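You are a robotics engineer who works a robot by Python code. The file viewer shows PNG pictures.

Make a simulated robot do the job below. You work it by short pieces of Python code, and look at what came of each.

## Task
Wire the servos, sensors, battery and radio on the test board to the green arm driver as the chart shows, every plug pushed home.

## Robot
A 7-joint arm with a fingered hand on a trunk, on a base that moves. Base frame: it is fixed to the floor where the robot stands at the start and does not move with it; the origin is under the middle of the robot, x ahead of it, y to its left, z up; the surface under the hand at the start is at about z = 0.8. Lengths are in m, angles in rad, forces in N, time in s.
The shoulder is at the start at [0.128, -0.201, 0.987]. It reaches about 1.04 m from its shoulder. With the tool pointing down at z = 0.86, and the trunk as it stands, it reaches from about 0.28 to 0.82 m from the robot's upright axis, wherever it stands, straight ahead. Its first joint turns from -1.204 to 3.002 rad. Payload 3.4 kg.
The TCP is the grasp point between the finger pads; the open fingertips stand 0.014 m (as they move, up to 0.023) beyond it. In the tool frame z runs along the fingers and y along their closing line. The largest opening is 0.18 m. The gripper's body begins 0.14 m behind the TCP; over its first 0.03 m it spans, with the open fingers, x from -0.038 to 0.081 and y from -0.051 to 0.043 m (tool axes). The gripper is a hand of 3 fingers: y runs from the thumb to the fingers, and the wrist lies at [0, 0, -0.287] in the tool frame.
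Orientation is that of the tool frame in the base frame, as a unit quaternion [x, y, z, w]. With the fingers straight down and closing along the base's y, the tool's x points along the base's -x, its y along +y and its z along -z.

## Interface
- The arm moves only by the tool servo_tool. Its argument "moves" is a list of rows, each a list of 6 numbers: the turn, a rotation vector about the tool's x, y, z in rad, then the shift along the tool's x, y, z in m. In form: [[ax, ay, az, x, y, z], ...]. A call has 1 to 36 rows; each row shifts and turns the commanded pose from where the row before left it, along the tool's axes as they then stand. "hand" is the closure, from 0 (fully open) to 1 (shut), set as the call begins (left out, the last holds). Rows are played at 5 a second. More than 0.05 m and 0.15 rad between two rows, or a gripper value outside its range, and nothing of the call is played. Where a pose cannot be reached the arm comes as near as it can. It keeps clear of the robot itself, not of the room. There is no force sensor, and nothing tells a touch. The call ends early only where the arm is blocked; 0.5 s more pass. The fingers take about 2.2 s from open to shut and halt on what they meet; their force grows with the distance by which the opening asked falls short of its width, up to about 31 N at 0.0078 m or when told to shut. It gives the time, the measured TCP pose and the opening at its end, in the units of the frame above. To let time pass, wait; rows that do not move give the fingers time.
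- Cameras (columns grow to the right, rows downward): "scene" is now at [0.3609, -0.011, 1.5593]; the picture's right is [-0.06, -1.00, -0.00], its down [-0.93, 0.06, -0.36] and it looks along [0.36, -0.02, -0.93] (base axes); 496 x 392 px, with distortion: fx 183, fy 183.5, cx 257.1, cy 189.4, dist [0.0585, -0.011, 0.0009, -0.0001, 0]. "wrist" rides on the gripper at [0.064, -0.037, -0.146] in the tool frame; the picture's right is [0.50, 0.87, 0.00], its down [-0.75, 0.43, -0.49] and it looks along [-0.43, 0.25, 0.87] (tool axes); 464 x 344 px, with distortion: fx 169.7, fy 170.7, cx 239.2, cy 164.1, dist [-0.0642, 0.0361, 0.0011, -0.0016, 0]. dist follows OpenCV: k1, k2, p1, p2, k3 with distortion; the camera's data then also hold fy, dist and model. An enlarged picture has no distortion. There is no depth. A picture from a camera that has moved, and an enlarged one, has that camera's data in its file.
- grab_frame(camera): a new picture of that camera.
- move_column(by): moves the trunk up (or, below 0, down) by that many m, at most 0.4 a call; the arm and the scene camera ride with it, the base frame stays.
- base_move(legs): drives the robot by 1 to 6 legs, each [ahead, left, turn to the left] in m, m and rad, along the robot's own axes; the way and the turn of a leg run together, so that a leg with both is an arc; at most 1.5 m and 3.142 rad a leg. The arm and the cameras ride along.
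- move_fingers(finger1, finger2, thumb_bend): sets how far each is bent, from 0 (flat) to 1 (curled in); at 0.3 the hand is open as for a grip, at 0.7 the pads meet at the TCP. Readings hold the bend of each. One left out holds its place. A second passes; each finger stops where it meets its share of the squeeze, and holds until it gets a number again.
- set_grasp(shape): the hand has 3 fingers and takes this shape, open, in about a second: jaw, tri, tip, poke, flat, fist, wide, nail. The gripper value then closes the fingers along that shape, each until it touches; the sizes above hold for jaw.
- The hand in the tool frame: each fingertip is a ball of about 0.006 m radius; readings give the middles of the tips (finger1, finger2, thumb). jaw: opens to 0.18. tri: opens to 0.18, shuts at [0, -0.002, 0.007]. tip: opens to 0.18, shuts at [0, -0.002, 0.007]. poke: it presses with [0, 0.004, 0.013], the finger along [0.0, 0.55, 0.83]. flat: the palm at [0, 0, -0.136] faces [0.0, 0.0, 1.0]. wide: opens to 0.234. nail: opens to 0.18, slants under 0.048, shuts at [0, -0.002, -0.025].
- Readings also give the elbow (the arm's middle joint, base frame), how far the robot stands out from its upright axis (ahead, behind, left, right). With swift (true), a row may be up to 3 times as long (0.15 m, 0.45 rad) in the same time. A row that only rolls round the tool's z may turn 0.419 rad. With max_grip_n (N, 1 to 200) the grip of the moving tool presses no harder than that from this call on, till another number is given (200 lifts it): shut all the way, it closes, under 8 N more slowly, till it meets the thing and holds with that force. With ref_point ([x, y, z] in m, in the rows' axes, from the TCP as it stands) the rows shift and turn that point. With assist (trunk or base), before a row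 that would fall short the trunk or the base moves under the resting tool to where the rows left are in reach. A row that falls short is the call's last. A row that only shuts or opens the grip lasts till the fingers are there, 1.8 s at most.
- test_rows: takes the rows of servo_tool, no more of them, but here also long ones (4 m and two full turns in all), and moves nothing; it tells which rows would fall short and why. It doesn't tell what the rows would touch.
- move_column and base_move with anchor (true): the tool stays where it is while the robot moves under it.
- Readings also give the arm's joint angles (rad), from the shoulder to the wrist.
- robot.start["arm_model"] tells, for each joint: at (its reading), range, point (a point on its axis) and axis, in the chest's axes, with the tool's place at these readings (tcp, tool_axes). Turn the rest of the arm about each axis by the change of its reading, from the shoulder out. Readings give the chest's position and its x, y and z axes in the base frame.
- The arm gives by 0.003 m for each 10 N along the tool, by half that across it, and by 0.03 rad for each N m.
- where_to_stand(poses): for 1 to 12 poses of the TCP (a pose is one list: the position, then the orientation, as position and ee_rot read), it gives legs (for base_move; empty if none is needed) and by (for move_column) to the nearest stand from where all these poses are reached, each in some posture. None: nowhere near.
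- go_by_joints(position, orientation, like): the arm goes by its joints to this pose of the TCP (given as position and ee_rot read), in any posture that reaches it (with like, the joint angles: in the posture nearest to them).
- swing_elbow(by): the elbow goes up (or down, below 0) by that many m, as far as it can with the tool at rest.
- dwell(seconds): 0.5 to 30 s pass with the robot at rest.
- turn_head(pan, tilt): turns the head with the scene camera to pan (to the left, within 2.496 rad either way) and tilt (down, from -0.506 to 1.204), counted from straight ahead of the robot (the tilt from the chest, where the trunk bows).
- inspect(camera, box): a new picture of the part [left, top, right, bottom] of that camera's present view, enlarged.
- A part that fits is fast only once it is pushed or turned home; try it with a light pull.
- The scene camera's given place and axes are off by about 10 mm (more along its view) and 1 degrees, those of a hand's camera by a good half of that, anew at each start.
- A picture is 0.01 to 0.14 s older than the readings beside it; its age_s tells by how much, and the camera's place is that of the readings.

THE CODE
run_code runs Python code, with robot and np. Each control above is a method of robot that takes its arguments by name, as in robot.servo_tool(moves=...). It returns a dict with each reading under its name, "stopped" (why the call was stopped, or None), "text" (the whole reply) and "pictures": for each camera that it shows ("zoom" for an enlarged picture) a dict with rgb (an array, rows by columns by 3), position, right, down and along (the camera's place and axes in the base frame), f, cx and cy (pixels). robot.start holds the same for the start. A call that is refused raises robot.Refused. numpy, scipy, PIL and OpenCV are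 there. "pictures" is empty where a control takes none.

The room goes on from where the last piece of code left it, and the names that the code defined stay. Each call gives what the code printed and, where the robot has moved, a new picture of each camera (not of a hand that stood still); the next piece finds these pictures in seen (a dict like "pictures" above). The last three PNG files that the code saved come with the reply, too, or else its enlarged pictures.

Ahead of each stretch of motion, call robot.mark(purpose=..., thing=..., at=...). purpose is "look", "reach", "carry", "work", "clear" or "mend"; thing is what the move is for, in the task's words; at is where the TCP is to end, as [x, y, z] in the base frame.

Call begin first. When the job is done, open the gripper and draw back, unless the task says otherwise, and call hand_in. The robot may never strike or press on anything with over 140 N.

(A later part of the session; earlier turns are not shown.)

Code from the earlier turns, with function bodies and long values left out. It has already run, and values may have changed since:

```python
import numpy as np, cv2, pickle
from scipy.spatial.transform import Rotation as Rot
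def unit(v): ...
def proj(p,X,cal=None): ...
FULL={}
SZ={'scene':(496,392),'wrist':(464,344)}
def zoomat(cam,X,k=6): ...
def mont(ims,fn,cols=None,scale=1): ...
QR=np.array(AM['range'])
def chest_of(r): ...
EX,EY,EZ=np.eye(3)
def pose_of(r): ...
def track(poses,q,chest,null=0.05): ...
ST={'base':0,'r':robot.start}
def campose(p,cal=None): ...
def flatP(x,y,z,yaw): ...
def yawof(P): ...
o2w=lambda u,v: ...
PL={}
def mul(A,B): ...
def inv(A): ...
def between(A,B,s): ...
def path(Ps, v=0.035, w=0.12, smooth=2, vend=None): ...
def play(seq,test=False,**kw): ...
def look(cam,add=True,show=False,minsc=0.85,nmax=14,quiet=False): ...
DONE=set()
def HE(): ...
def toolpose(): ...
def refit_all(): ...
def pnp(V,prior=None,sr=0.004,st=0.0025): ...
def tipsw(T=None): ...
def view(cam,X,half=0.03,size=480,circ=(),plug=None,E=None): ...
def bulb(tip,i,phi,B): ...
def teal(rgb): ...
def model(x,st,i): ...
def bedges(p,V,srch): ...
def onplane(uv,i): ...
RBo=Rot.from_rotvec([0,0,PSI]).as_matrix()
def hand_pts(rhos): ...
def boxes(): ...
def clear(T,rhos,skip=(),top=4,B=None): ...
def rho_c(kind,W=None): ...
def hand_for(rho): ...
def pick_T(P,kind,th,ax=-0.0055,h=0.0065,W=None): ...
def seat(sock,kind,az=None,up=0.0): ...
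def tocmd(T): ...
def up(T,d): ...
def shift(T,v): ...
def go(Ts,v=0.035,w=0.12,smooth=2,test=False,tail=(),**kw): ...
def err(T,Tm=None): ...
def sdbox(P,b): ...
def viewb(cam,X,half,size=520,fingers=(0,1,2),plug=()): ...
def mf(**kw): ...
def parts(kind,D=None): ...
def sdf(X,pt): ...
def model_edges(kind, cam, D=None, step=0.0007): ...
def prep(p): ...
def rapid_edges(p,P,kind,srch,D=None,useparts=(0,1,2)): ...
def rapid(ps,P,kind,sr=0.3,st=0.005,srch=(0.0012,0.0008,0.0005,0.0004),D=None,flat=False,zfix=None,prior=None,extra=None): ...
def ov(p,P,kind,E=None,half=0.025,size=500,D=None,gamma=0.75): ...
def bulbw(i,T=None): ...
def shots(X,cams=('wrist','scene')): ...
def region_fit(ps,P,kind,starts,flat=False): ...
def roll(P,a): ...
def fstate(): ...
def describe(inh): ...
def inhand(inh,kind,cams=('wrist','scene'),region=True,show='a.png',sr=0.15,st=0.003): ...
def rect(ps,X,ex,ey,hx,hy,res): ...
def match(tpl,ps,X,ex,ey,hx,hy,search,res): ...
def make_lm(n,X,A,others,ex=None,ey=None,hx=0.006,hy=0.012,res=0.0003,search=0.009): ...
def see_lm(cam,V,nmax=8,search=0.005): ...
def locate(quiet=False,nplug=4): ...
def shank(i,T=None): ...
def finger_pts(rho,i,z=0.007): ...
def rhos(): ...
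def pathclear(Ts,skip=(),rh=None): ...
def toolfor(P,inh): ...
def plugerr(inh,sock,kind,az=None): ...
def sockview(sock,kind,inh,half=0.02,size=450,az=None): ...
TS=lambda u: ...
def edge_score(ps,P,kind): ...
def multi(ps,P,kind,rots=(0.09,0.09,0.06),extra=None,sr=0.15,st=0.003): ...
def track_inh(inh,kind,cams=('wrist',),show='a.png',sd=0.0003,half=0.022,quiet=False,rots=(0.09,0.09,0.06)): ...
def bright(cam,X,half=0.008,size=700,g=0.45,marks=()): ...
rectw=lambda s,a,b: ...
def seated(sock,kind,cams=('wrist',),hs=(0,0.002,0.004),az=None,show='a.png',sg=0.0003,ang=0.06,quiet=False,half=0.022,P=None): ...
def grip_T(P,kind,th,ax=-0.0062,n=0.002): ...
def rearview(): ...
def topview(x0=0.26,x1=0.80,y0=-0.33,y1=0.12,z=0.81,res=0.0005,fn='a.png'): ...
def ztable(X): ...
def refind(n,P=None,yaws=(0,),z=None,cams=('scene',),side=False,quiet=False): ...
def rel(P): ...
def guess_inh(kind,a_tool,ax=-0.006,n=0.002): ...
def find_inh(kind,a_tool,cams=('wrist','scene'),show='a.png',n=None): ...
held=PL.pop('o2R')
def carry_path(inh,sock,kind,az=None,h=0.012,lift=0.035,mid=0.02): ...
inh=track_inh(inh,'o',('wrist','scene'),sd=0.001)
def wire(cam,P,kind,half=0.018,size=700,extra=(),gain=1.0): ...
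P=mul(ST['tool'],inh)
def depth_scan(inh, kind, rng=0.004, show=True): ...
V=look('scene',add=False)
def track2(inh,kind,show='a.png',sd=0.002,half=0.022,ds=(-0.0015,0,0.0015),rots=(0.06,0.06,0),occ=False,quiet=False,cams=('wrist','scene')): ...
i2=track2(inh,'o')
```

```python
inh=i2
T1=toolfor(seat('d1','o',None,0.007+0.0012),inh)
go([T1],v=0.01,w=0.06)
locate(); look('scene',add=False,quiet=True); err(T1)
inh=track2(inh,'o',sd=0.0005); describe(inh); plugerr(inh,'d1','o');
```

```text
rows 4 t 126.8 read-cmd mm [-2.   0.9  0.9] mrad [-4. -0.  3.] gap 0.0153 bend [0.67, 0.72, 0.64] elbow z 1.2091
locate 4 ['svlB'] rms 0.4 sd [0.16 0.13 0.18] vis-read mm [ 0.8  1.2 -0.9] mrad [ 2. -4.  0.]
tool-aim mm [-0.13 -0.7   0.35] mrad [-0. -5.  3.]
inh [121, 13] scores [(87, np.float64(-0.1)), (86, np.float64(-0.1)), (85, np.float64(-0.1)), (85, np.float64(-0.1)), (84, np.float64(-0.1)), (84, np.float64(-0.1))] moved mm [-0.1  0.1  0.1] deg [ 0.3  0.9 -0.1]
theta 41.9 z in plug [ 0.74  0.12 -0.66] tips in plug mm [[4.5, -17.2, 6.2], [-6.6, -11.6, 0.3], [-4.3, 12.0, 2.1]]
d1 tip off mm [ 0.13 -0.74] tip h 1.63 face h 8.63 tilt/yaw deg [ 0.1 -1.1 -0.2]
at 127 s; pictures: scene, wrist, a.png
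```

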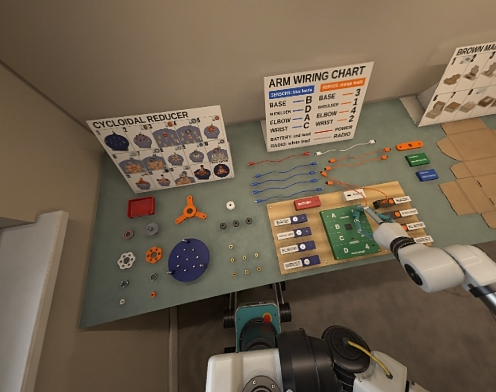

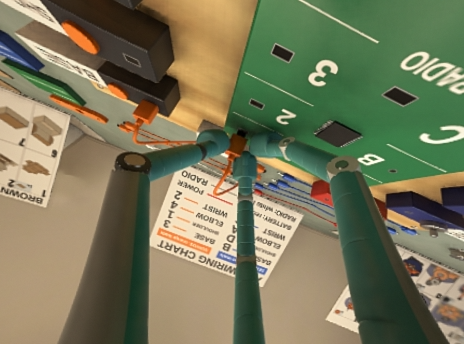

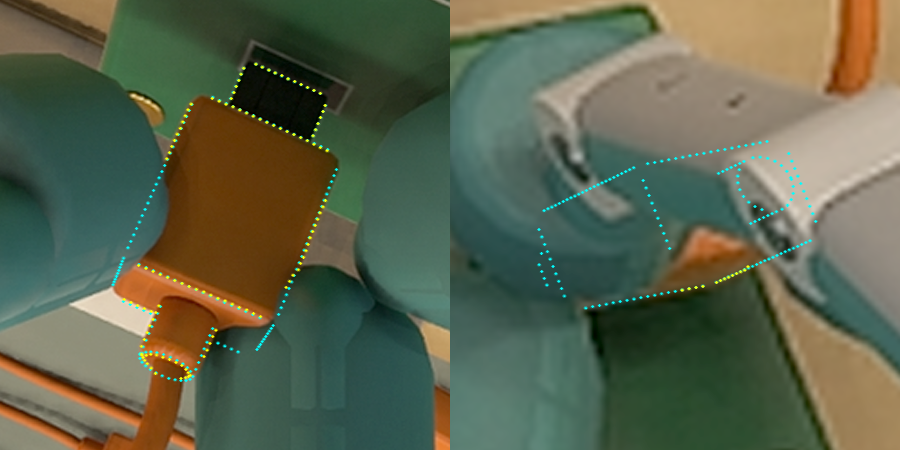

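```python
S=lambda h,d=(0,0):toolfor(shift(seat('d1','o',None,h),RBo@np.r_[d,0]),inh)
print(clear(S(0.001),rhos(),top=2))
robot.mark(purpose='work',thing='push orange plug into driver socket 1',at=[float(x) for x in S(0.001)[0]])
seq=[S(0.0078),S(0.0065),S(0.005),S(0.0035),S(0.002),S(0.001)]
play([tocmd(T) for T in seq]); fstate()
locate(); look('scene',add=False,quiet=True); err(seq[-1])
i2=track2(inh,'o',sd=0.0005,show=None); describe(i2); plugerr(i2,'d1','o'); ims=ST['ims']
Pc,h=seated('d1','o',('wrist',),P=mul(ST['tool'],i2),show=None); mont(ims+ST['ims'],'a.png')
```

```text
[(-0.7, 'driver', 'f1.47'), (23.6, 'board', 'f1.47')]
rows 6 t 128.4 read-cmd mm [-0.3  2.7  2.9] mrad [-1. -7. -3.] gap 0.0157 bend [0.67, 0.72, 0.64] elbow z 1.2145
t 128.4 bend [0.67, 0.72, 0.64] rho [13.3, 0.9, 22.3] lat [-0.9, -0.8, -0.3] z [8.3 4.6 8. ]
locate 4 ['svlB'] rms 0.48 sd [0.16 0.13 0.18] vis-read mm [-1.3 -0.1 -0.2] mrad [ 2. -2.  2.]
tool-aim mm [-0.35  0.47  2.64] mrad [ 3. -5. -4.]
inh [101, 15] scores [(75, np.float64(-0.5)), (74, np.float64(-0.5)), (74, np.float64(-0.5)), (74, np.float64(-0.5)), (68, np.float64(0.1)), (66, np.float64(0.3))] moved mm [-1.2  0.5 -0. ] deg [ 0.6  1.4 -0.3]
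theta 40.6 z in plug [ 0.76  0.12 -0.64] tips in plug mm [[5.6, -17.6, 6.5], [-5.3, -12.1, 0.3], [-3.2, 11.5, 1.9]]
d1 tip off mm [0.2  0.17] tip h -2.16 face h 4.84 tilt/yaw deg [ 0.4 -1.7 -0.8]
d1 seated: face h mm 4.97 off [-0.06  0.12] tilt/yaw [ 0.4 -2.  -1.4] [97] scores [(51, np.float64(5.0)), (50, np.float64(5.0)), (50, np.float64(4.9)), (36, np.float64(3.6))]
at 128 s; pictures: scene, wrist, a.png
```

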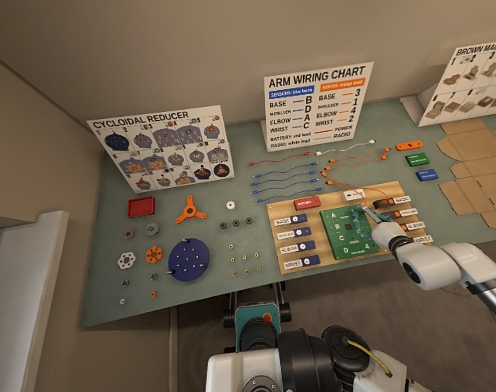

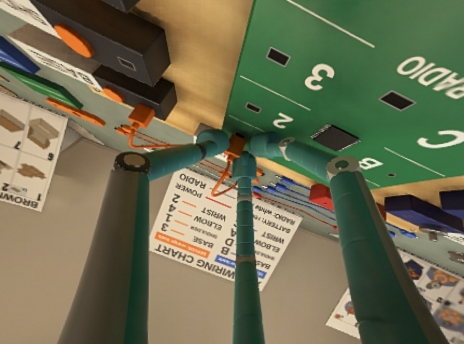

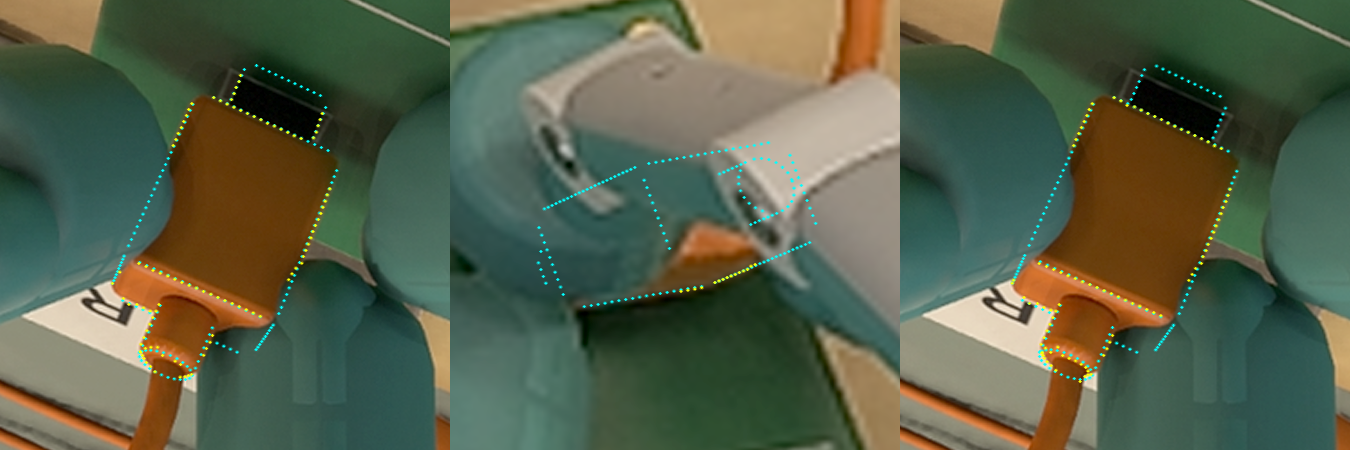

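```python
inh=i2; C=ST['cmd']
play([up(C,-0.0012),up(C,-0.0025)]); fstate()
locate(); look('scene',add=False,quiet=True)
i2=track2(inh,'o',sd=0.0005,show=None); describe(i2); plugerr(i2,'d1','o'); ims=ST['ims']; print(clear(ST['tool'],rhos(),top=2))
Pc,h=seated('d1','o',('wrist',),P=mul(ST['tool'],i2),show=None); mont(ims+ST['ims'],'a.png')
```

```text
rows 2 t 129.1 read-cmd mm [-1.9  2.6  5.1] mrad [-2. -7. -1.] gap 0.0157 bend [0.67, 0.72, 0.64] elbow z 1.2115
t 129.1 bend [0.67, 0.72, 0.64] rho [13.3, 0.9, 22.3] lat [-0.9, -0.8, -0.3] z [8.3 4.6 8. ]
locate 4 ['svlB'] rms 0.46 sd [0.15 0.13 0.17] vis-read mm [ 0.1  0.4 -1. ] mrad [ 1. -3. -0.]
inh [92, 13] scores [(66, np.float64(0.2)), (64, np.float64(0.2)), (64, np.float64(0.2)), (64, np.float64(0.0)), (63, np.float64(0.2)), (63, np.float64(0.2))] moved mm [-0.2  0.4 -0.4] deg [2.8 0.4 0.7]
theta 40.1 z in plug [ 0.77  0.08 -0.64] tips in plug mm [[5.6, -17.7, 7.8], [-5.3, -12.4, 1.2], [-2.9, 11.2, 1.7]]
d1 tip off mm [ 0.49 -0.05] tip h -2.99 face h 4.01 tilt/yaw deg [-0.3 -2.1 -3.6]
[(0.8, 'driver', 'f1.47'), (25.0, 'board', 'f1.47')]
d1 seated: face h mm 4.24 off [0.05 0.03] tilt/yaw [-0.  -2.3 -3.4] [91] scores [(53, np.float64(4.2)), (51, np.float64(4.2)), (50, np.float64(4.2)), (33, np.float64(3.1))]
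at 129 s; pictures: scene, wrist, a.png
```

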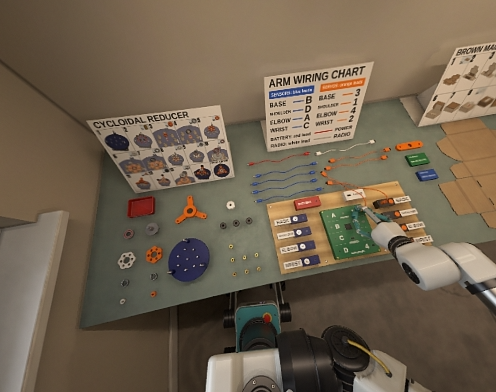

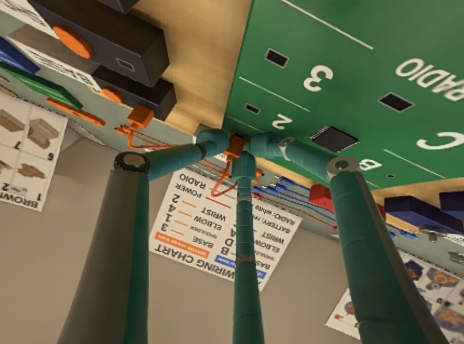

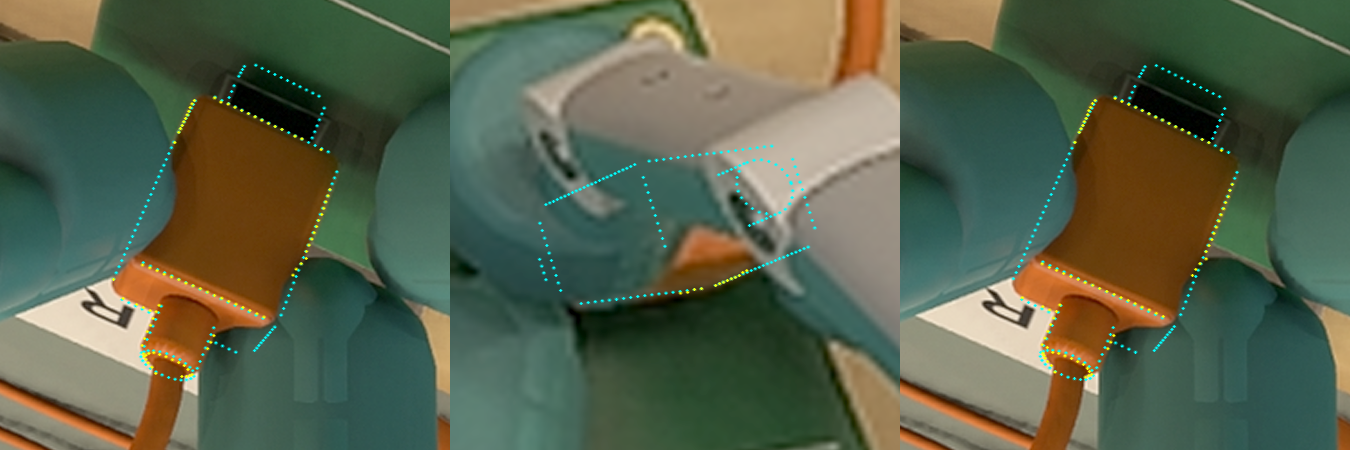

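```python
def pivot_seq(T,ang,step=0.07,tp=None):
    tp=tipsw(T) if tp is None else tp; c=(tp[1]+tp[2])/2; ax=unit(tp[2]-tp[1]); z=T[1][:,2]
    if np.cross(ax,z)[2]>0: ax=-ax      # positive angle makes the tool steeper
    n=int(np.ceil(abs(ang)/step))+1; ss=(1-np.cos(np.pi*np.arange(1,n+1)/n))/2*0.5+np.arange(1,n+1)/n*0.5
    return [(lambda R:(c+R@(T[0]-c),R@T[1]))(Rot.from_rotvec(ax*ang*k).as_matrix()) for k in ss]
inh=i2; T=ST['tool']; sq=pivot_seq(T,np.radians(28))
print(sq[-1][1][:,2],clear(sq[-1],rhos(),top=3),clear(up(sq[-1],-0.004),rhos(),top=3))
r=ST['r']; print('cmd-read',(ST['cmd'][0]-pose_of(r)[0])*1e3)
mont([view('wrist',tipsw()[0],0.025,600,circ=[(t,0.0055) for t in tipsw()]),view('scene',tipsw()[0],0.03,600,circ=[(t,0.0055) for t in tipsw()])],'a.png')
```

```text
[ 0.2483 -0.0412 -0.9678] [(7.8, 'driver', 'f1.0'), (32.0, 'board', 'f1.0'), (39.5, 'radio', 'f2.47')] [(3.8, 'driver', 'f1.0'), (28.0, 'board', 'f1.0'), (37.4, 'radio', 'f2.47')]
cmd-read [ 1.8971 -2.638  -5.0694]
at 129 s; pictures: a.png
```

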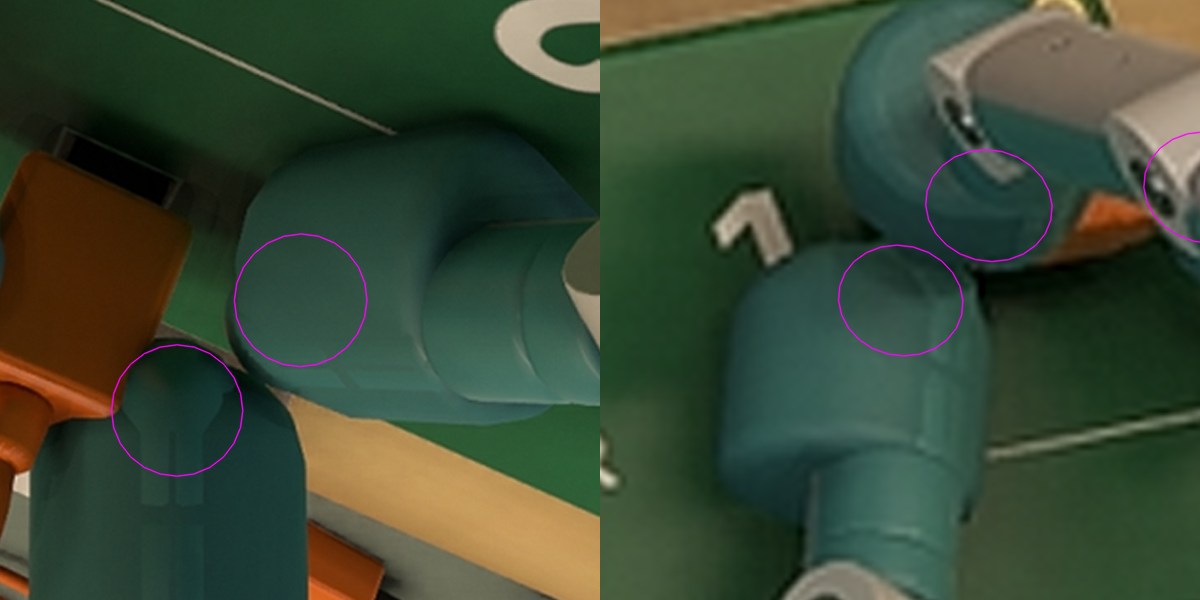

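```python
Pw=mul(ST['tool'],inh); d=np.array([0,0.0013,0.0026])
play([tocmd(shift(T,d*min(1,(i+1)/3))) for i,T in enumerate(sq)]); fstate()
locate(); look('scene',add=False,quiet=True); err(sq[-1])
Pc,h=seated('d1','o',('wrist','scene'),P=Pw,hs=(0.003,0.005),ang=0.15); inh=mul(inv(ST['tool']),Pc); describe(inh)
```

```text
rows 8 t 131.3 read-cmd mm [-0.6  2.   1.9] mrad [-1. -4.  5.] gap 0.0161 bend [0.67, 0.72, 0.63] elbow z 1.2339
t 131.3 bend [0.67, 0.72, 0.63] rho [12.7, -0.4, 23.1] lat [-0.4, 0.0, -0.2] z [8.4 4.5 7.2]
locate 10 [] rms 0.39 sd [0.1  0.06 0.06] vis-read mm [ 0.4  0.7 -0.9] mrad [-1. -4. -0.]
tool-aim mm [ 1.62  0.97 -0.52] mrad [-1.  2.  5.]
d1 seated: face h mm 3.51 off [0.66 0.54] tilt/yaw [ 0.2  1.6 -0.8] [87, 60] scores [(99, np.float64(3.5)), (98, np.float64(3.5)), (96, np.float64(3.5))]
theta 16.1 z in plug [ 0.96  0.07 -0.27] tips in plug mm [[2.0, -18.3, 10.0], [-5.1, -11.5, 1.2], [-3.6, 11.5, 2.2]]
at 131 s; pictures: scene, wrist, a.png
```

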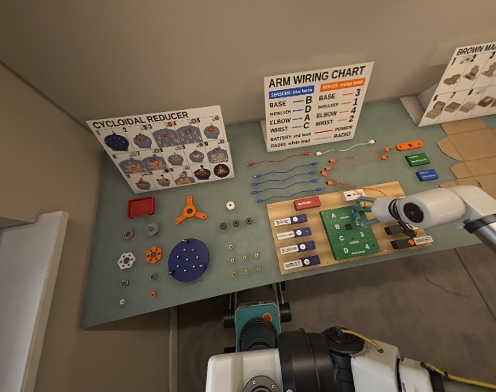

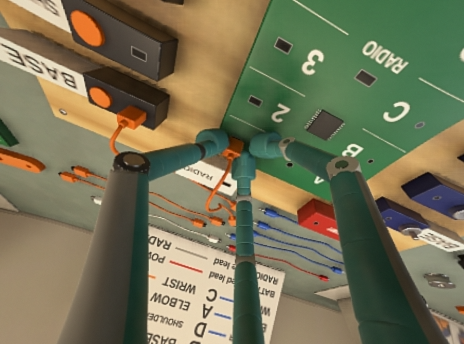

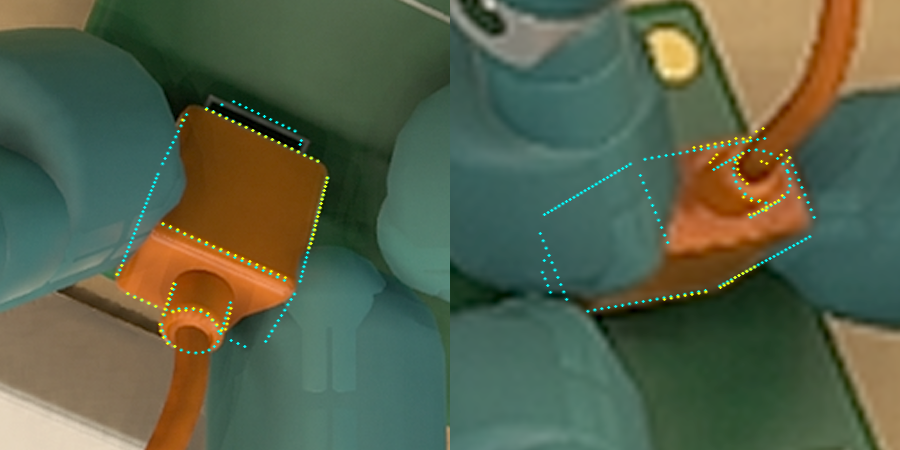

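```python
C=ST['cmd']; d=RBo@np.array([-0.0009,-0.0005,0])
play([shift(C,d*min(1,(i+1)/2)+[0,0,-0.0015*(i+1)]) for i in range(5)]); fstate()
locate(); look('scene',add=False,quiet=True)
Pc,h=seated('d1','o',('wrist','scene'),hs=(0,0.002,0.004),ang=0.15); inh=mul(inv(ST['tool']),Pc); describe(inh); print(clear(ST['tool'],rhos(),top=2))
```

```text
rows 5 t 132.6 read-cmd mm [-0.3  2.4  5.2] mrad [-5. -4.  4.] gap 0.0162 bend [0.67, 0.72, 0.63] elbow z 1.2372
t 132.6 bend [0.67, 0.72, 0.63] rho [12.7, -0.4, 23.1] lat [-0.4, 0.0, -0.2] z [8.4 4.5 7.2]
locate 10 [] rms 0.5 sd [0.09 0.06 0.06] vis-read mm [-0.6  0.7 -1.5] mrad [-1. -3. -0.]
d1 seated: face h mm 0.18 off [0.11 0.44] tilt/yaw [ 1.1 -1.2 -1. ] [89, 57] scores [(102, np.float64(0.2)), (87, np.float64(0.2)), (86, np.float64(-0.1))]
theta 13.7 z in plug [ 0.97  0.09 -0.22] tips in plug mm [[3.2, -18.3, 10.6], [-3.5, -11.7, 1.4], [-2.6, 11.3, 2.3]]
[(2.6, 'driver', 'f1.0'), (26.9, 'board', 'f1.0')]
at 133 s; pictures: scene, wrist, a.png
```

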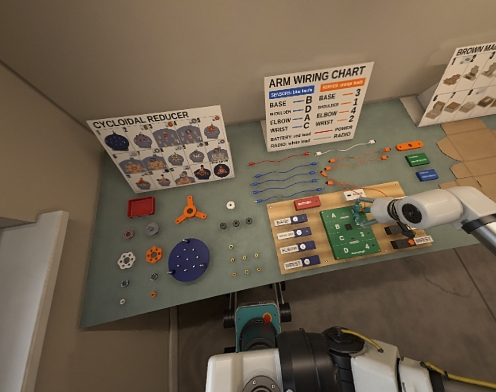

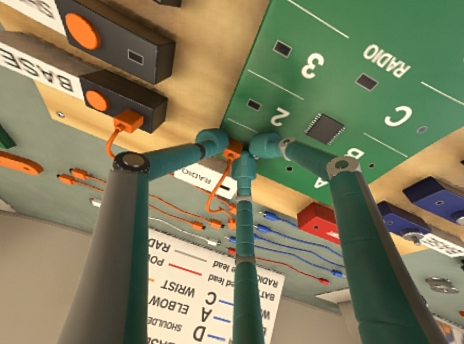

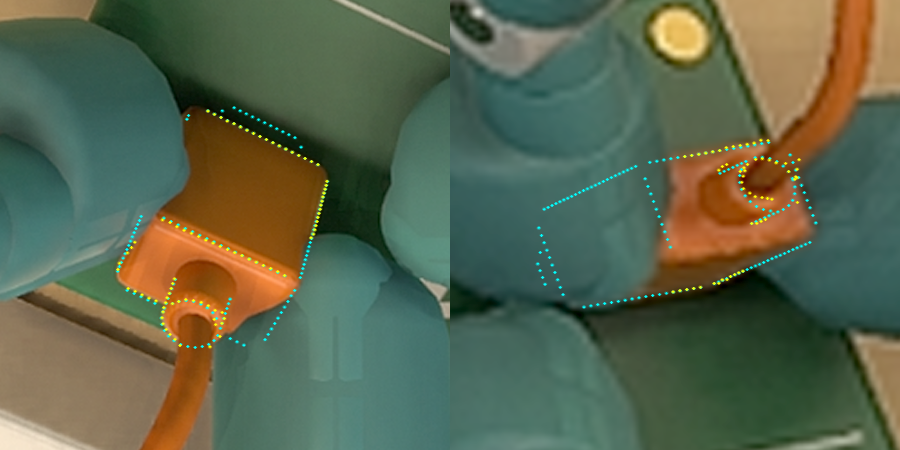

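```python
INH0=i2; RH0=[0.0133,0.0009,0.0223]
C=ST['cmd']; play([shift(C,[0,0.0007,0.003]),shift(C,[0,0.001,0.0062])]); fstate()
locate(); look('scene',add=False,quiet=True)
Pc,h=seated('d1','o',('wrist','scene'),hs=(0,0.002),ang=0.15,show=None); ims=ST['ims']; describe(mul(inv(ST['tool']),Pc))
ims+=refind('o2L',yaws=(0,0.2,-0.2))+refind('o1L',yaws=(0,0.2,-0.2))
mont(ims,'a.png'); topview(0.26,0.82,-0.36,0.14,0.805).save('b.png')
```

```text
rows 2 t 133.7 read-cmd mm [-0.7  2.8 -0.9] mrad [-5. -0.  2.] gap 0.0165 bend [0.67, 0.72, 0.63] elbow z 1.2369
t 133.7 bend [0.67, 0.72, 0.63] rho [12.7, -0.4, 23.1] lat [-0.4, 0.0, -0.2] z [8.4 4.5 7.2]
locate 11 [] rms 1.06 sd [0.08 0.06 0.06] vis-read mm [-0.4 -0.4 -0.6] mrad [ 1. -2.  2.]
d1 seated: face h mm 0.16 off [0.09 0.44] tilt/yaw [ 1.1 -1.4 -0.9] [84, 60] scores [(104, np.float64(0.2)), (87, np.float64(-0.1))]
theta 13.2 z in plug [ 0.97  0.09 -0.21] tips in plug mm [[2.1, -18.7, 10.7], [-4.5, -12.1, 1.5], [-3.6, 11.0, 2.5]]
o2L [ 0.641  -0.0064  0.8049] 2.309 [0] 0 None
o1L [0.5977 0.0195 0.8049] 1.434 [185] 168 0.58
at 134 s; pictures: scene, wrist, a.png, b.png
```

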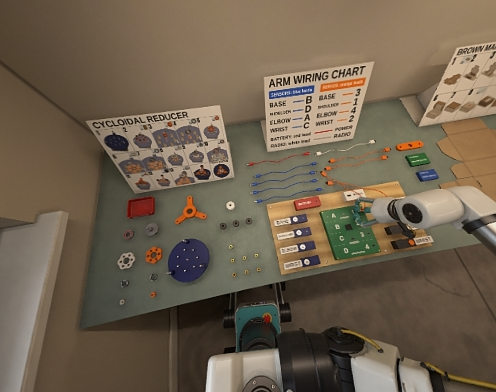

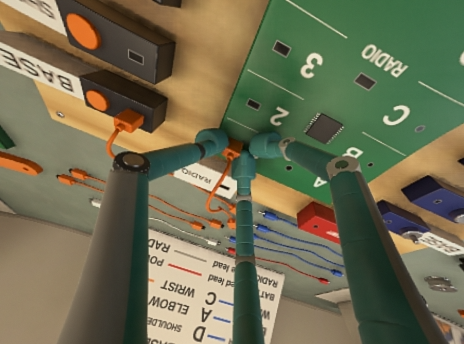

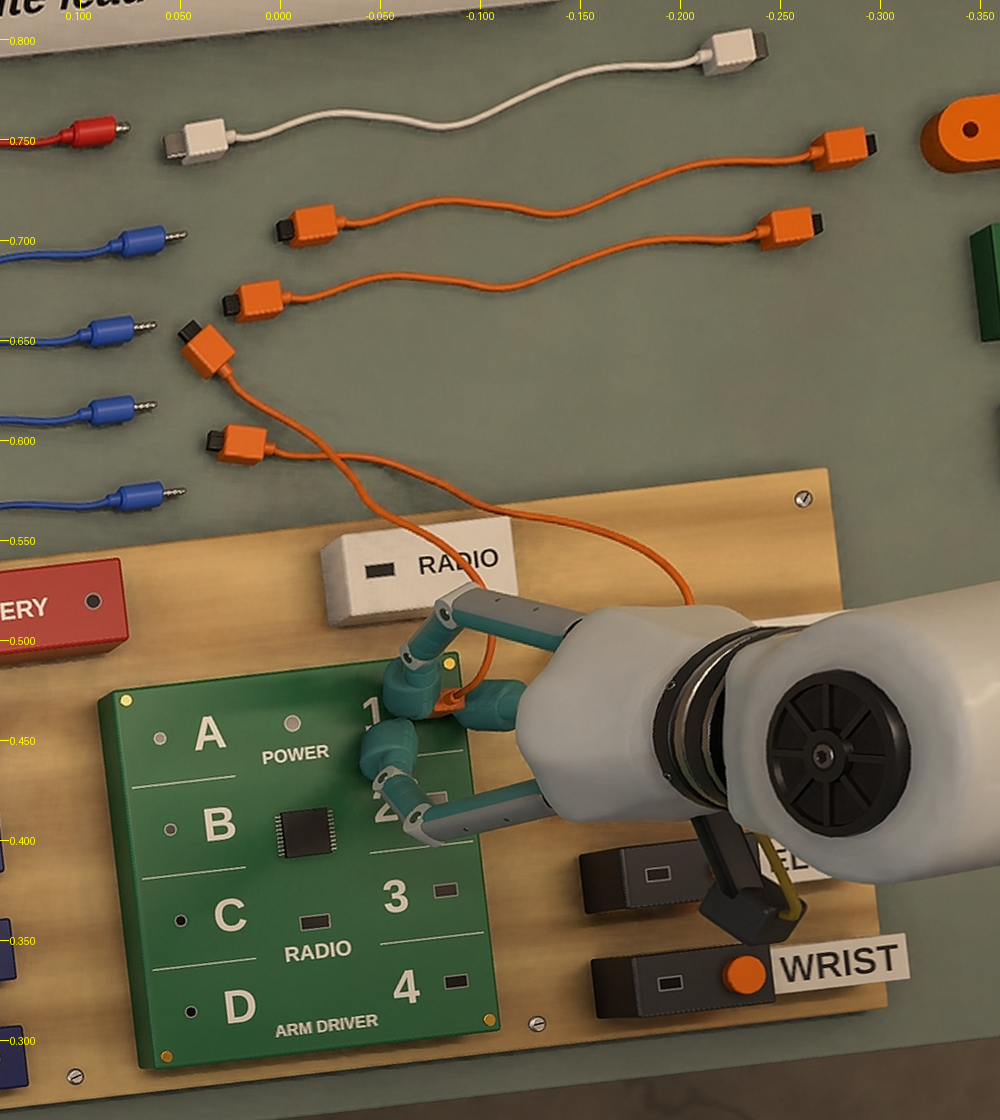

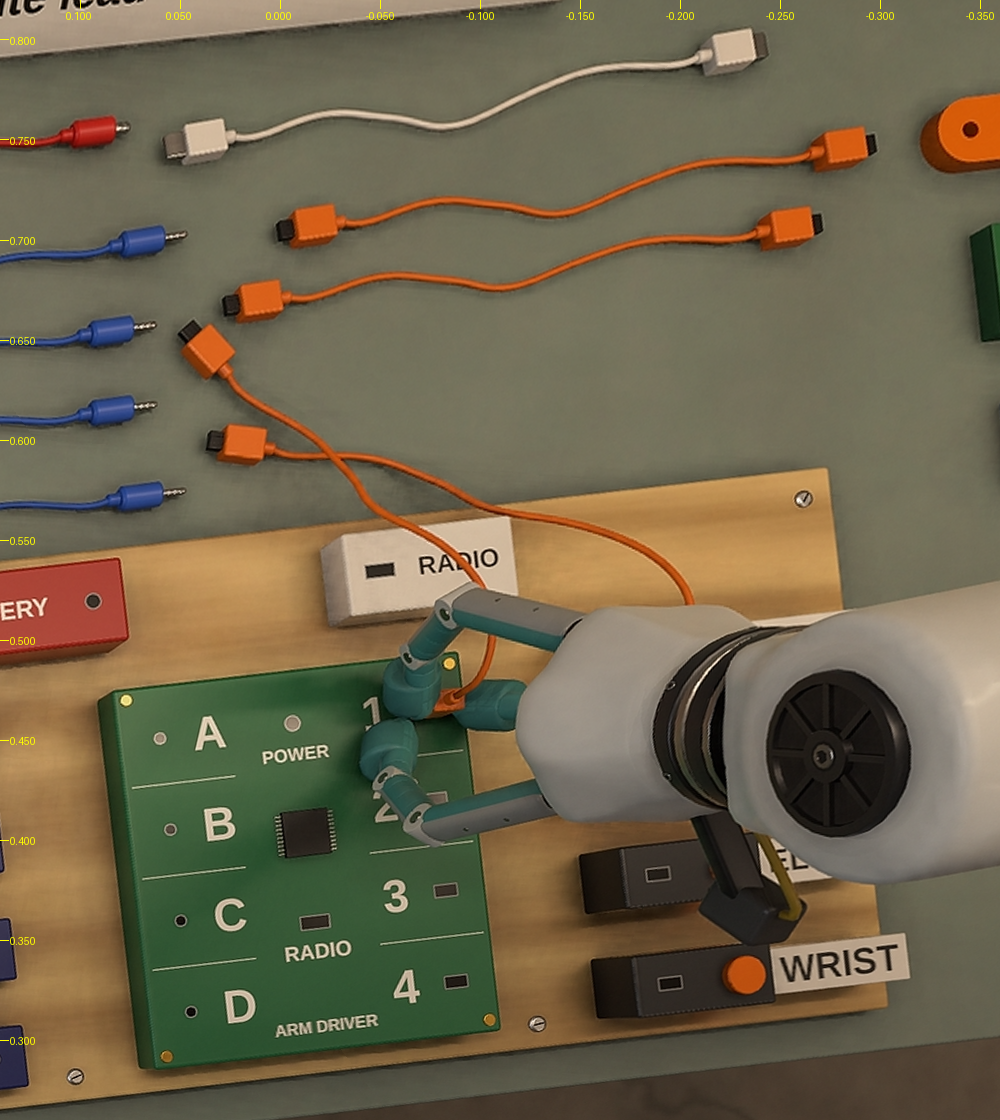

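```python
DONE.add('d1')
ims=refind('o2L',flatP(0.643,0.037,0.805,0.76),yaws=(0,0.15,-0.15))
for n in('o3L','o4L','o3R','o4R'): ims+=refind(n)
mont(ims,'a.png')
for n in('o2L','o1L','o3L','o4L','o3R','o4R'):
    T=pick_T(PL[n],'o',np.radians(43),ax=-0.005,h=0.007); print(n,clear(T,[0.018]*3,skip=(n,'table'),top=3),clear(T,RH0,skip=(n,'table'),top=2))
print('Tg used:',rel(held), )
def insT(sock,kind,inh,az=None,h=0.004): return toolfor(seat(sock,kind,az,h),inh)
old=set(DONE)
for sock,extra in(('svS',['svE']),('d2',['d3']),('d2',['d4']),('d2',['dR']),('d2',['svE','svS']),('d3',['d4']),('d3',['dR']),('d3',['svW','svE']),('svE',['svW']),('svE',['d3','d4']),('rad',[]),('dR',['d3','d4','d2']),('d4',['svW','dR'])):
    DONE.update(extra); print(sock,extra,clear(insT(sock,'o',INH0),RH0,skip=('driver','servo'+sock[-1],'radio' if sock=='rad' else ''),top=3)); DONE.clear(); DONE.update(old)
```

```text
o2L [0.6443 0.0363 0.805 ] 0.743 [177] 169 0.57
o3L [0.6694 0.0114 0.8049] 1.73 [183] 173 0.59
o4L [ 0.7069 -0.0157  0.8049] 1.74 [179] 167 0.59
o3R [ 0.706  -0.2528  0.8045] -1.425 [184] 172 0.33
o4R [ 0.7457 -0.2798  0.8045] -1.423 [187] 181 0.32
o2L [(3.4, 'o1L', 'th.50'), (3.9, 'o3L', 'f2.0'), (22.2, 'board', 'th.25')] [(4.0, 'o1L', 'th.50'), (7.9, 'o3L', 'f2.47')]
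o1L [(-6.8, 'radio', 'th.23'), (1.6, 'board', 'th.50'), (23.8, 'o2L', 'f2.47')] [(-8.5, 'radio', 'th.22'), (-2.1, 'board', 'th.50')]
o3L [(-7.0, 'o4L', 'f2.49'), (17.5, 'o2L', 'f1.0'), (38.1, 'o1L', 'th.47')] [(3.9, 'o4L', 'f2.50'), (17.5, 'o2L', 'f1.0')]
o4L [(24.6, 'o3L', 'th.0'), (46.7, 'chart', 'f2.30'), (49.2, 'w1L', 'f1.0')] [(25.2, 'o3L', 'th.0'), (50.2, 'w1L', 'f1.0')]
o3R [(25.2, 'o4R', 'th.0'), (43.5, 'w1R', 'th.17'), (63.7, 'board', 'f2.30')] [(25.3, 'o4R', 'th.0'), (40.6, 'w1R', 'th.50')]
o4R [(-7.1, 'o3R', 'f2.49'), (12.6, 'w1R', 'th.15'), (62.9, 'chart', 'th.30')] [(5.7, 'o3R', 'f2.50'), (10.0, 'w1R', 'th.14')]
tips in plug mm [[12.4, -16.2, 3.4], [1.2, -14.4, 10.0], [-8.7, 6.4, 8.4]]
Tg used: None
svS ['svE'] [(10.7, 'servoE', 'f1.49'), (12.2, 'svlabS', 'th.0'), (17.2, 'in_svE', 'f1.11')]
d2 ['d3'] [(13.7, 'in_d3', 'f1.50'), (19.9, 'cab_d3', 'f1.50'), (25.9, 'board', 'f1.47')]
d2 ['d4'] [(25.9, 'board', 'f1.47'), (28.6, 'in_d1', 'f2.47'), (31.6, 'cab_d1', 'f2.47')]
d2 ['dR'] [(13.0, 'in_dR', 'f1.20'), (13.8, 'cab_dR', 'f1.22'), (25.9, 'board', 'f1.47')]
d2 ['svE', 'svS'] [(25.9, 'board', 'f1.47'), (28.6, 'in_d1', 'f2.47'), (31.6, 'cab_d1', 'f2.47')]
d3 ['d4'] [(13.7, 'in_d4', 'f1.50'), (19.8, 'cab_d4', 'f1.50'), (25.9, 'board', 'f1.47')]
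d3 ['dR'] [(22.0, 'in_dR', 'f1.49'), (25.9, 'board', 'f1.47'), (28.4, 'cab_dR', 'f1.49')]
d3 ['svW', 'svE'] [(25.9, 'board', 'f1.47'), (35.9, 'table', 'f1.47'), (44.3, 'cab_svW', 'th.30')]
svE ['svW'] [(10.7, 'servoW', 'f1.49'), (12.2, 'svlabE', 'th.0'), (17.2, 'in_svW', 'f1.11')]
svE ['d3', 'd4'] [(10.7, 'servoW', 'f1.49'), (12.2, 'svlabE', 'th.0'), (28.1, 'svlabW', 'th.48')]
rad [] [(25.9, 'board', 'f1.47'), (26.3, 'cab_d1', 'th.20'), (35.6, 'in_d1', 'th.14')]
dR ['d3', 'd4', 'd2'] [(23.1, 'cab_d4', 'th.20'), (25.9, 'board', 'f1.47'), (27.2, 'in_d4', 'th.50')]
d4 ['svW', 'dR'] [(25.9, 'board', 'f1.47'), (35.9, 'table', 'f1.47'), (39.8, 'in_dR', 'f2.47')]
at 134 s; pictures: a.png
```

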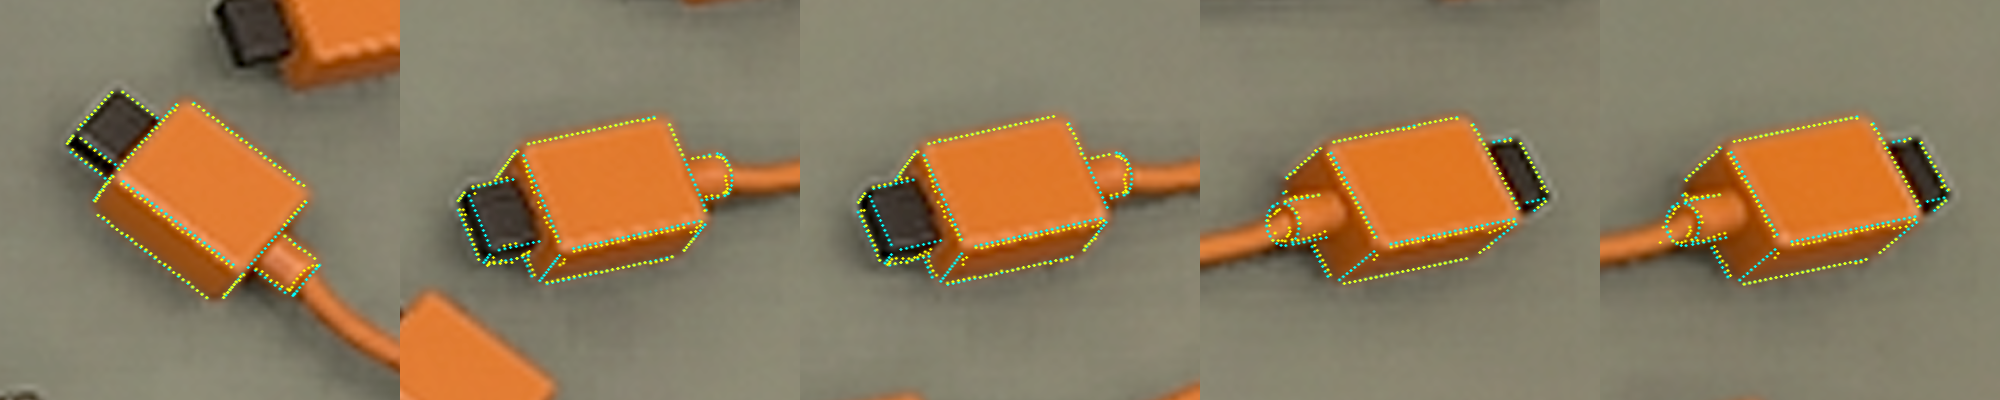

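```python
TH=np.radians(43)
def hover(T,back=0.006,h=0.016): return T[0]-unit(T[1][:,2]*[1,1,0])*back+EZ*h,T[1]
def rollz(T,a): return T[0],T[1]@Rot.from_rotvec([0,0,a]).as_matrix()
def swing(A,Bp,sign=None):
    # split the turn from A to B into a swing of the tool's z and a roll about it
    za,zb=A[1][:,2],Bp[1][:,2]; ax=np.cross(za,zb); an=np.arctan2(np.linalg.norm(ax),za@zb); rv=unit(ax)*an if an>1e-6 else np.zeros(3)
    M=(Rot.from_rotvec(rv).as_matrix()@A[1]).T@Bp[1]; ro=np.arctan2(M[1,0],M[0,0])
    if sign and ro*sign<0: ro+=sign*2*np.pi
    return (lambda s,sr=None:Rot.from_rotvec(rv*s).as_matrix()@A[1]@Rot.from_rotvec([0,0,ro*(s if sr is None else sr)]).as_matrix()),an,ro
def transit(A,Bp,ztop,sign=None,n=6,rise=0.045,drop=0.035):
    f,an,ro=swing(A,Bp,sign); a=A[0]+EZ*rise; b=Bp[0]+EZ*drop; out=[(a,f(0.02))]
    for s in np.linspace(0,1,n+2)[1:-1]:
        p=a+(b-a)*(3*s*s-2*s**3)*0.5+(b-a)*s*0.5; p[2]+=max(0,ztop-(a[2]+b[2])/2)*np.sin(np.pi*s)**0.8; out.append((p,f(s)))
    return out+[(b,f(0.98)),Bp]
def showtrack(Ts,all=False):
    o=track([pose_of(ST['r'])]+list(Ts),ST['r']['joint angles'],chest_of(ST['r']))
    for q,e,em,pts in (o if all else o[-1:]): print(q.round(2),round(em*1e3,1),'elbow',pts[3].round(3),'wrist',pts[5].round(3))
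    print('max ik err mm',round(max(a[2] for a in o)*1e3,1))
Tg=pick_T(PL['o2L'],'o',TH,ax=-0.005,h=0.007); H=hover(Tg)
print(ST['r']['joint angles'],ST['r']["joints allow a turn about the tool's z of"],QR.T); print(swing(ST['tool'],H)[1:])
Ts=transit(ST['tool'],H,0.95); showtrack(Ts,True); print(go(Ts,v=0.04,w=0.14,test=True)); print(pathclear(Ts,skip=('in_d1','cab_d1','driver'),rh=[0.027]*3))
```

```text
[0.572, 2.295, -0.307, 2.014, -1.026, 1.025, 1.756] [1.396, -4.887] [[-1.1519 -0.4014 -2.5656  0.0349 -2.8623 -2.0071 -3.002 ]
 [ 2.9671  2.5656  2.5656  2.5133  2.8623  2.0071  3.002 ]]
(np.float64(0.693052522308729), np.float64(1.9698681041113275))
[ 0.62  2.27 -0.26  1.95 -0.99  1.14  1.76] 0.0 elbow [ 0.042 -0.123  1.229] wrist [ 0.385 -0.034  1.177]
[ 0.63  2.23 -0.21  1.88 -0.93  1.18  1.95] 0.0 elbow [ 0.042 -0.131  1.218] wrist [ 0.389 -0.047  1.204]
[ 0.6   2.21 -0.19  1.83 -0.85  1.14  2.17] 0.0 elbow [ 0.05  -0.135  1.214] wrist [ 0.4   -0.06   1.213]
[ 0.54  2.22 -0.18  1.79 -0.74  1.05  2.38] 0.0 elbow [ 0.064 -0.135  1.215] wrist [ 0.417 -0.071  1.209]
[ 0.46  2.23 -0.21  1.77 -0.59  0.92  2.53] 0.0 elbow [ 0.082 -0.131  1.22 ] wrist [ 0.437 -0.081  1.192]
[ 0.37  2.26 -0.25  1.77 -0.38  0.78  2.63] 0.0 elbow [ 0.103 -0.125  1.225] wrist [ 0.456 -0.09   1.162]
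[ 0.27  2.28 -0.3   1.81 -0.12  0.65  2.65] 0.0 elbow [ 0.126 -0.123  1.224] wrist [ 0.472 -0.101  1.12 ]
[ 0.17  2.25 -0.31  1.85  0.15  0.55  2.59] 0.0 elbow [ 0.149 -0.128  1.21 ] wrist [ 0.483 -0.111  1.067]
[ 0.11  2.22 -0.32  1.88  0.22  0.49  2.51] 0.0 elbow [ 0.158 -0.136  1.195] wrist [ 0.482 -0.113  1.029]
max ik err mm 0.0
every row is in reach
(((9.1, 'o1L', 'th.47'), 36), 37)
at 134 s; pictures: scene, wrist
```

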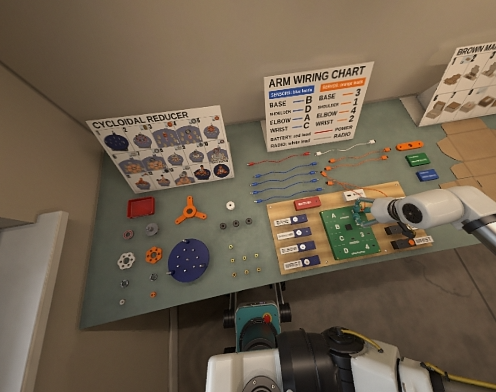

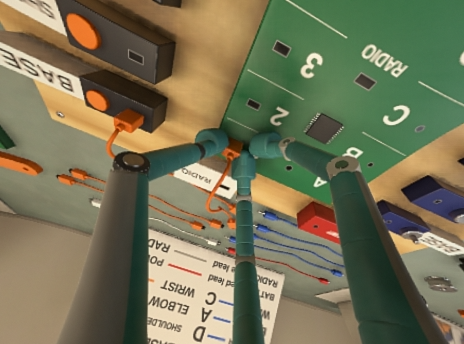

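```python
def release(thing,rho=0.027,rise=0.05,back=(0,0,0),relief=0.0,shape=None):
    A=ST['tool']; Bp=(A[0]+EZ*rise+np.array(back),A[1]); robot.mark(purpose='clear',thing=thing,at=[float(x) for x in Bp[0]])
    C=up(ST['cmd'],relief); seq=[C,C]+path([C,up(C,0.012),tocmd(Bp)],0.02,0.1); play(seq,hand=hand_for(rho)); ST['tool']=Bp
def unbias():
    # take the commanded pose as the estimate's origin again once nothing loads the arm
    locate(quiet=True)
release('orange plug in driver socket 1',rise=0.055,back=(-0.008,0,0),relief=-0.001)
locate(); look('scene',add=False,quiet=True); Pc,h=seated('d1','o',('wrist','scene'),hs=(0,0.002),show=None); ims=ST['ims']
Ts=transit(ST['tool'],H,0.94,rise=0.005)[1:]
robot.mark(purpose='reach',thing='other end of the orange lead from socket 1',at=[float(x) for x in Tg[0]])
go(Ts,v=0.04,w=0.14,hand=hand_for(0.018)); fstate()
locate(); look('scene',add=False,quiet=True); err(H)
old=PL['o2L']; ims+=refind('o2L',cams=('wrist','scene')); print('moved',(PL['o2L'][0]-old[0])*1e3); rel(PL['o2L']); mont(ims,'a.png')
```

```text
rows 7 t 135.7 read-cmd mm [-1.8  4.2 -0.3] mrad [-1.  4.  2.] gap 0.0422 bend [0.61, 0.61, 0.61] elbow z 1.2476
locate 13 [] rms 0.55 sd [0.11 0.09 0.07] vis-read mm [-0.2 -0.6 -1.2] mrad [ 1. -4.  1.]
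d1 seated: face h mm -0.42 off [0.32 0.12] tilt/yaw [ 0.8 -1.8  0.7] [141, 140] scores [(174, np.float64(-0.4)), (172, np.float64(-0.4))]
rows 18 t 139.7 read-cmd mm [-2.4  1.9  1.4] mrad [ 1. -2.  4.] gap 0.0244 bend [0.65, 0.65, 0.65] elbow z 1.1822
t 139.7 bend [0.65, 0.65, 0.65] rho [18.2, 18.1, 18.9] lat [-0.5, 0.4, 0.4] z [6.5 6.9 7.3]
locate 1 ['ch3', 'ch2', 'ch4', 'b1R', 'b2R', 'b3R', 'o4L'] rms 0.5 sd [0.13 0.2  0.18] vis-read mm [ 2.8  1.5 -1.7] mrad [-4.  1.  0.]
tool-aim mm [ 2.28 -0.16  1.23] mrad [-1.  1.  2.]
o2L [0.6443 0.0362 0.8049] 0.736 [123, 124] 244 0.43
moved [-0.0501 -0.1168 -0.0776]
tips in plug mm [[7.7, -1.2, 38.6], [-10.6, -17.2, 18.0], [-10.4, 14.8, 18.0]]
at 140 s; pictures: scene, wrist, a.png
```

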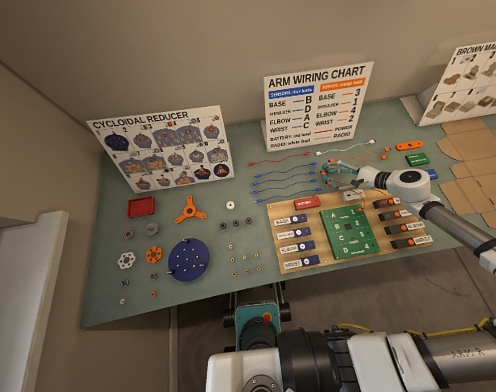

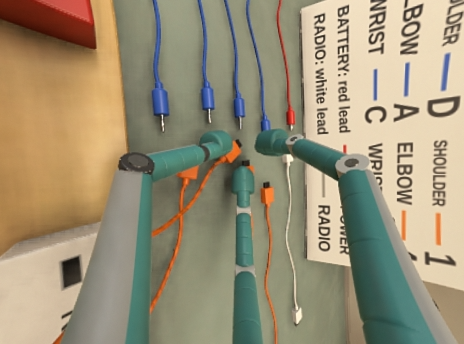

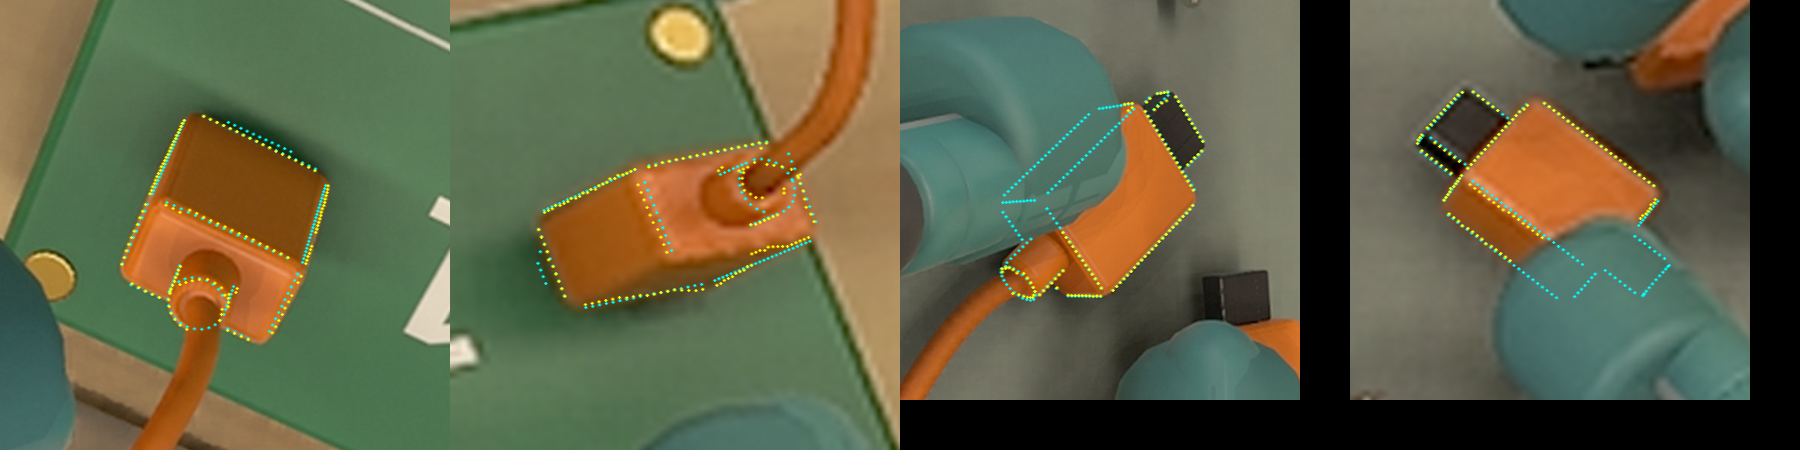

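```python
def descend(n,th=None,ax=-0.005,h=0.007,dl=0.0,yaw=0.0):
    P=PL[n]; Q=(P[0]+P[1][:,1]*dl,Rot.from_rotvec([0,0,yaw]).as_matrix()@P[1]); Tg=pick_T(Q,n[0],th or TH,ax=ax,h=h)
    go([hover(Tg,0.002,0.009),Tg],v=0.008,w=0.06,smooth=1); locate(); look('scene',add=False,quiet=True); err(Tg)
    ims=refind(n,cams=('wrist','scene')); print('moved',((PL[n][0]-P[0])*1e3).round(1),round(yawof(PL[n])-yawof(P),3)); rel(PL[n]); fstate(); mont(ims,'a.png'); return Tg
Tg=descend('o2L')
```

```text
rows 4 t 140.8 read-cmd mm [-1.5  3.8  1.9] mrad [-4. -2.  5.] gap 0.0244 bend [0.65, 0.65, 0.65] elbow z 1.1732
locate 0 ['ch3', 'ch2', 'ch4', 'b1R', 'o1L', 'b2R', 'o2L'] rms 0.42 sd [0.16 0.23 0.47] vis-read mm [ 1.4  1.3 -0.9] mrad [-0.  1. -1.]
tool-aim mm [-0.39  1.6   1.27] mrad [-1. -0. -0.]
o2L [0.6442 0.0363 0.8049] 0.732 [190, 126] 300 0.58
moved [-0.1  0.1 -0. ] -0.005
tips in plug mm [[12.9, 1.7, 22.6], [-5.5, -14.2, 1.9], [-5.1, 16.7, 2.3]]
t 140.8 bend [0.65, 0.65, 0.65] rho [18.2, 18.1, 17.9] lat [-0.5, 0.4, -0.0] z [6.5 6.9 7.1]
at 141 s; pictures: scene, wrist, a.png
```

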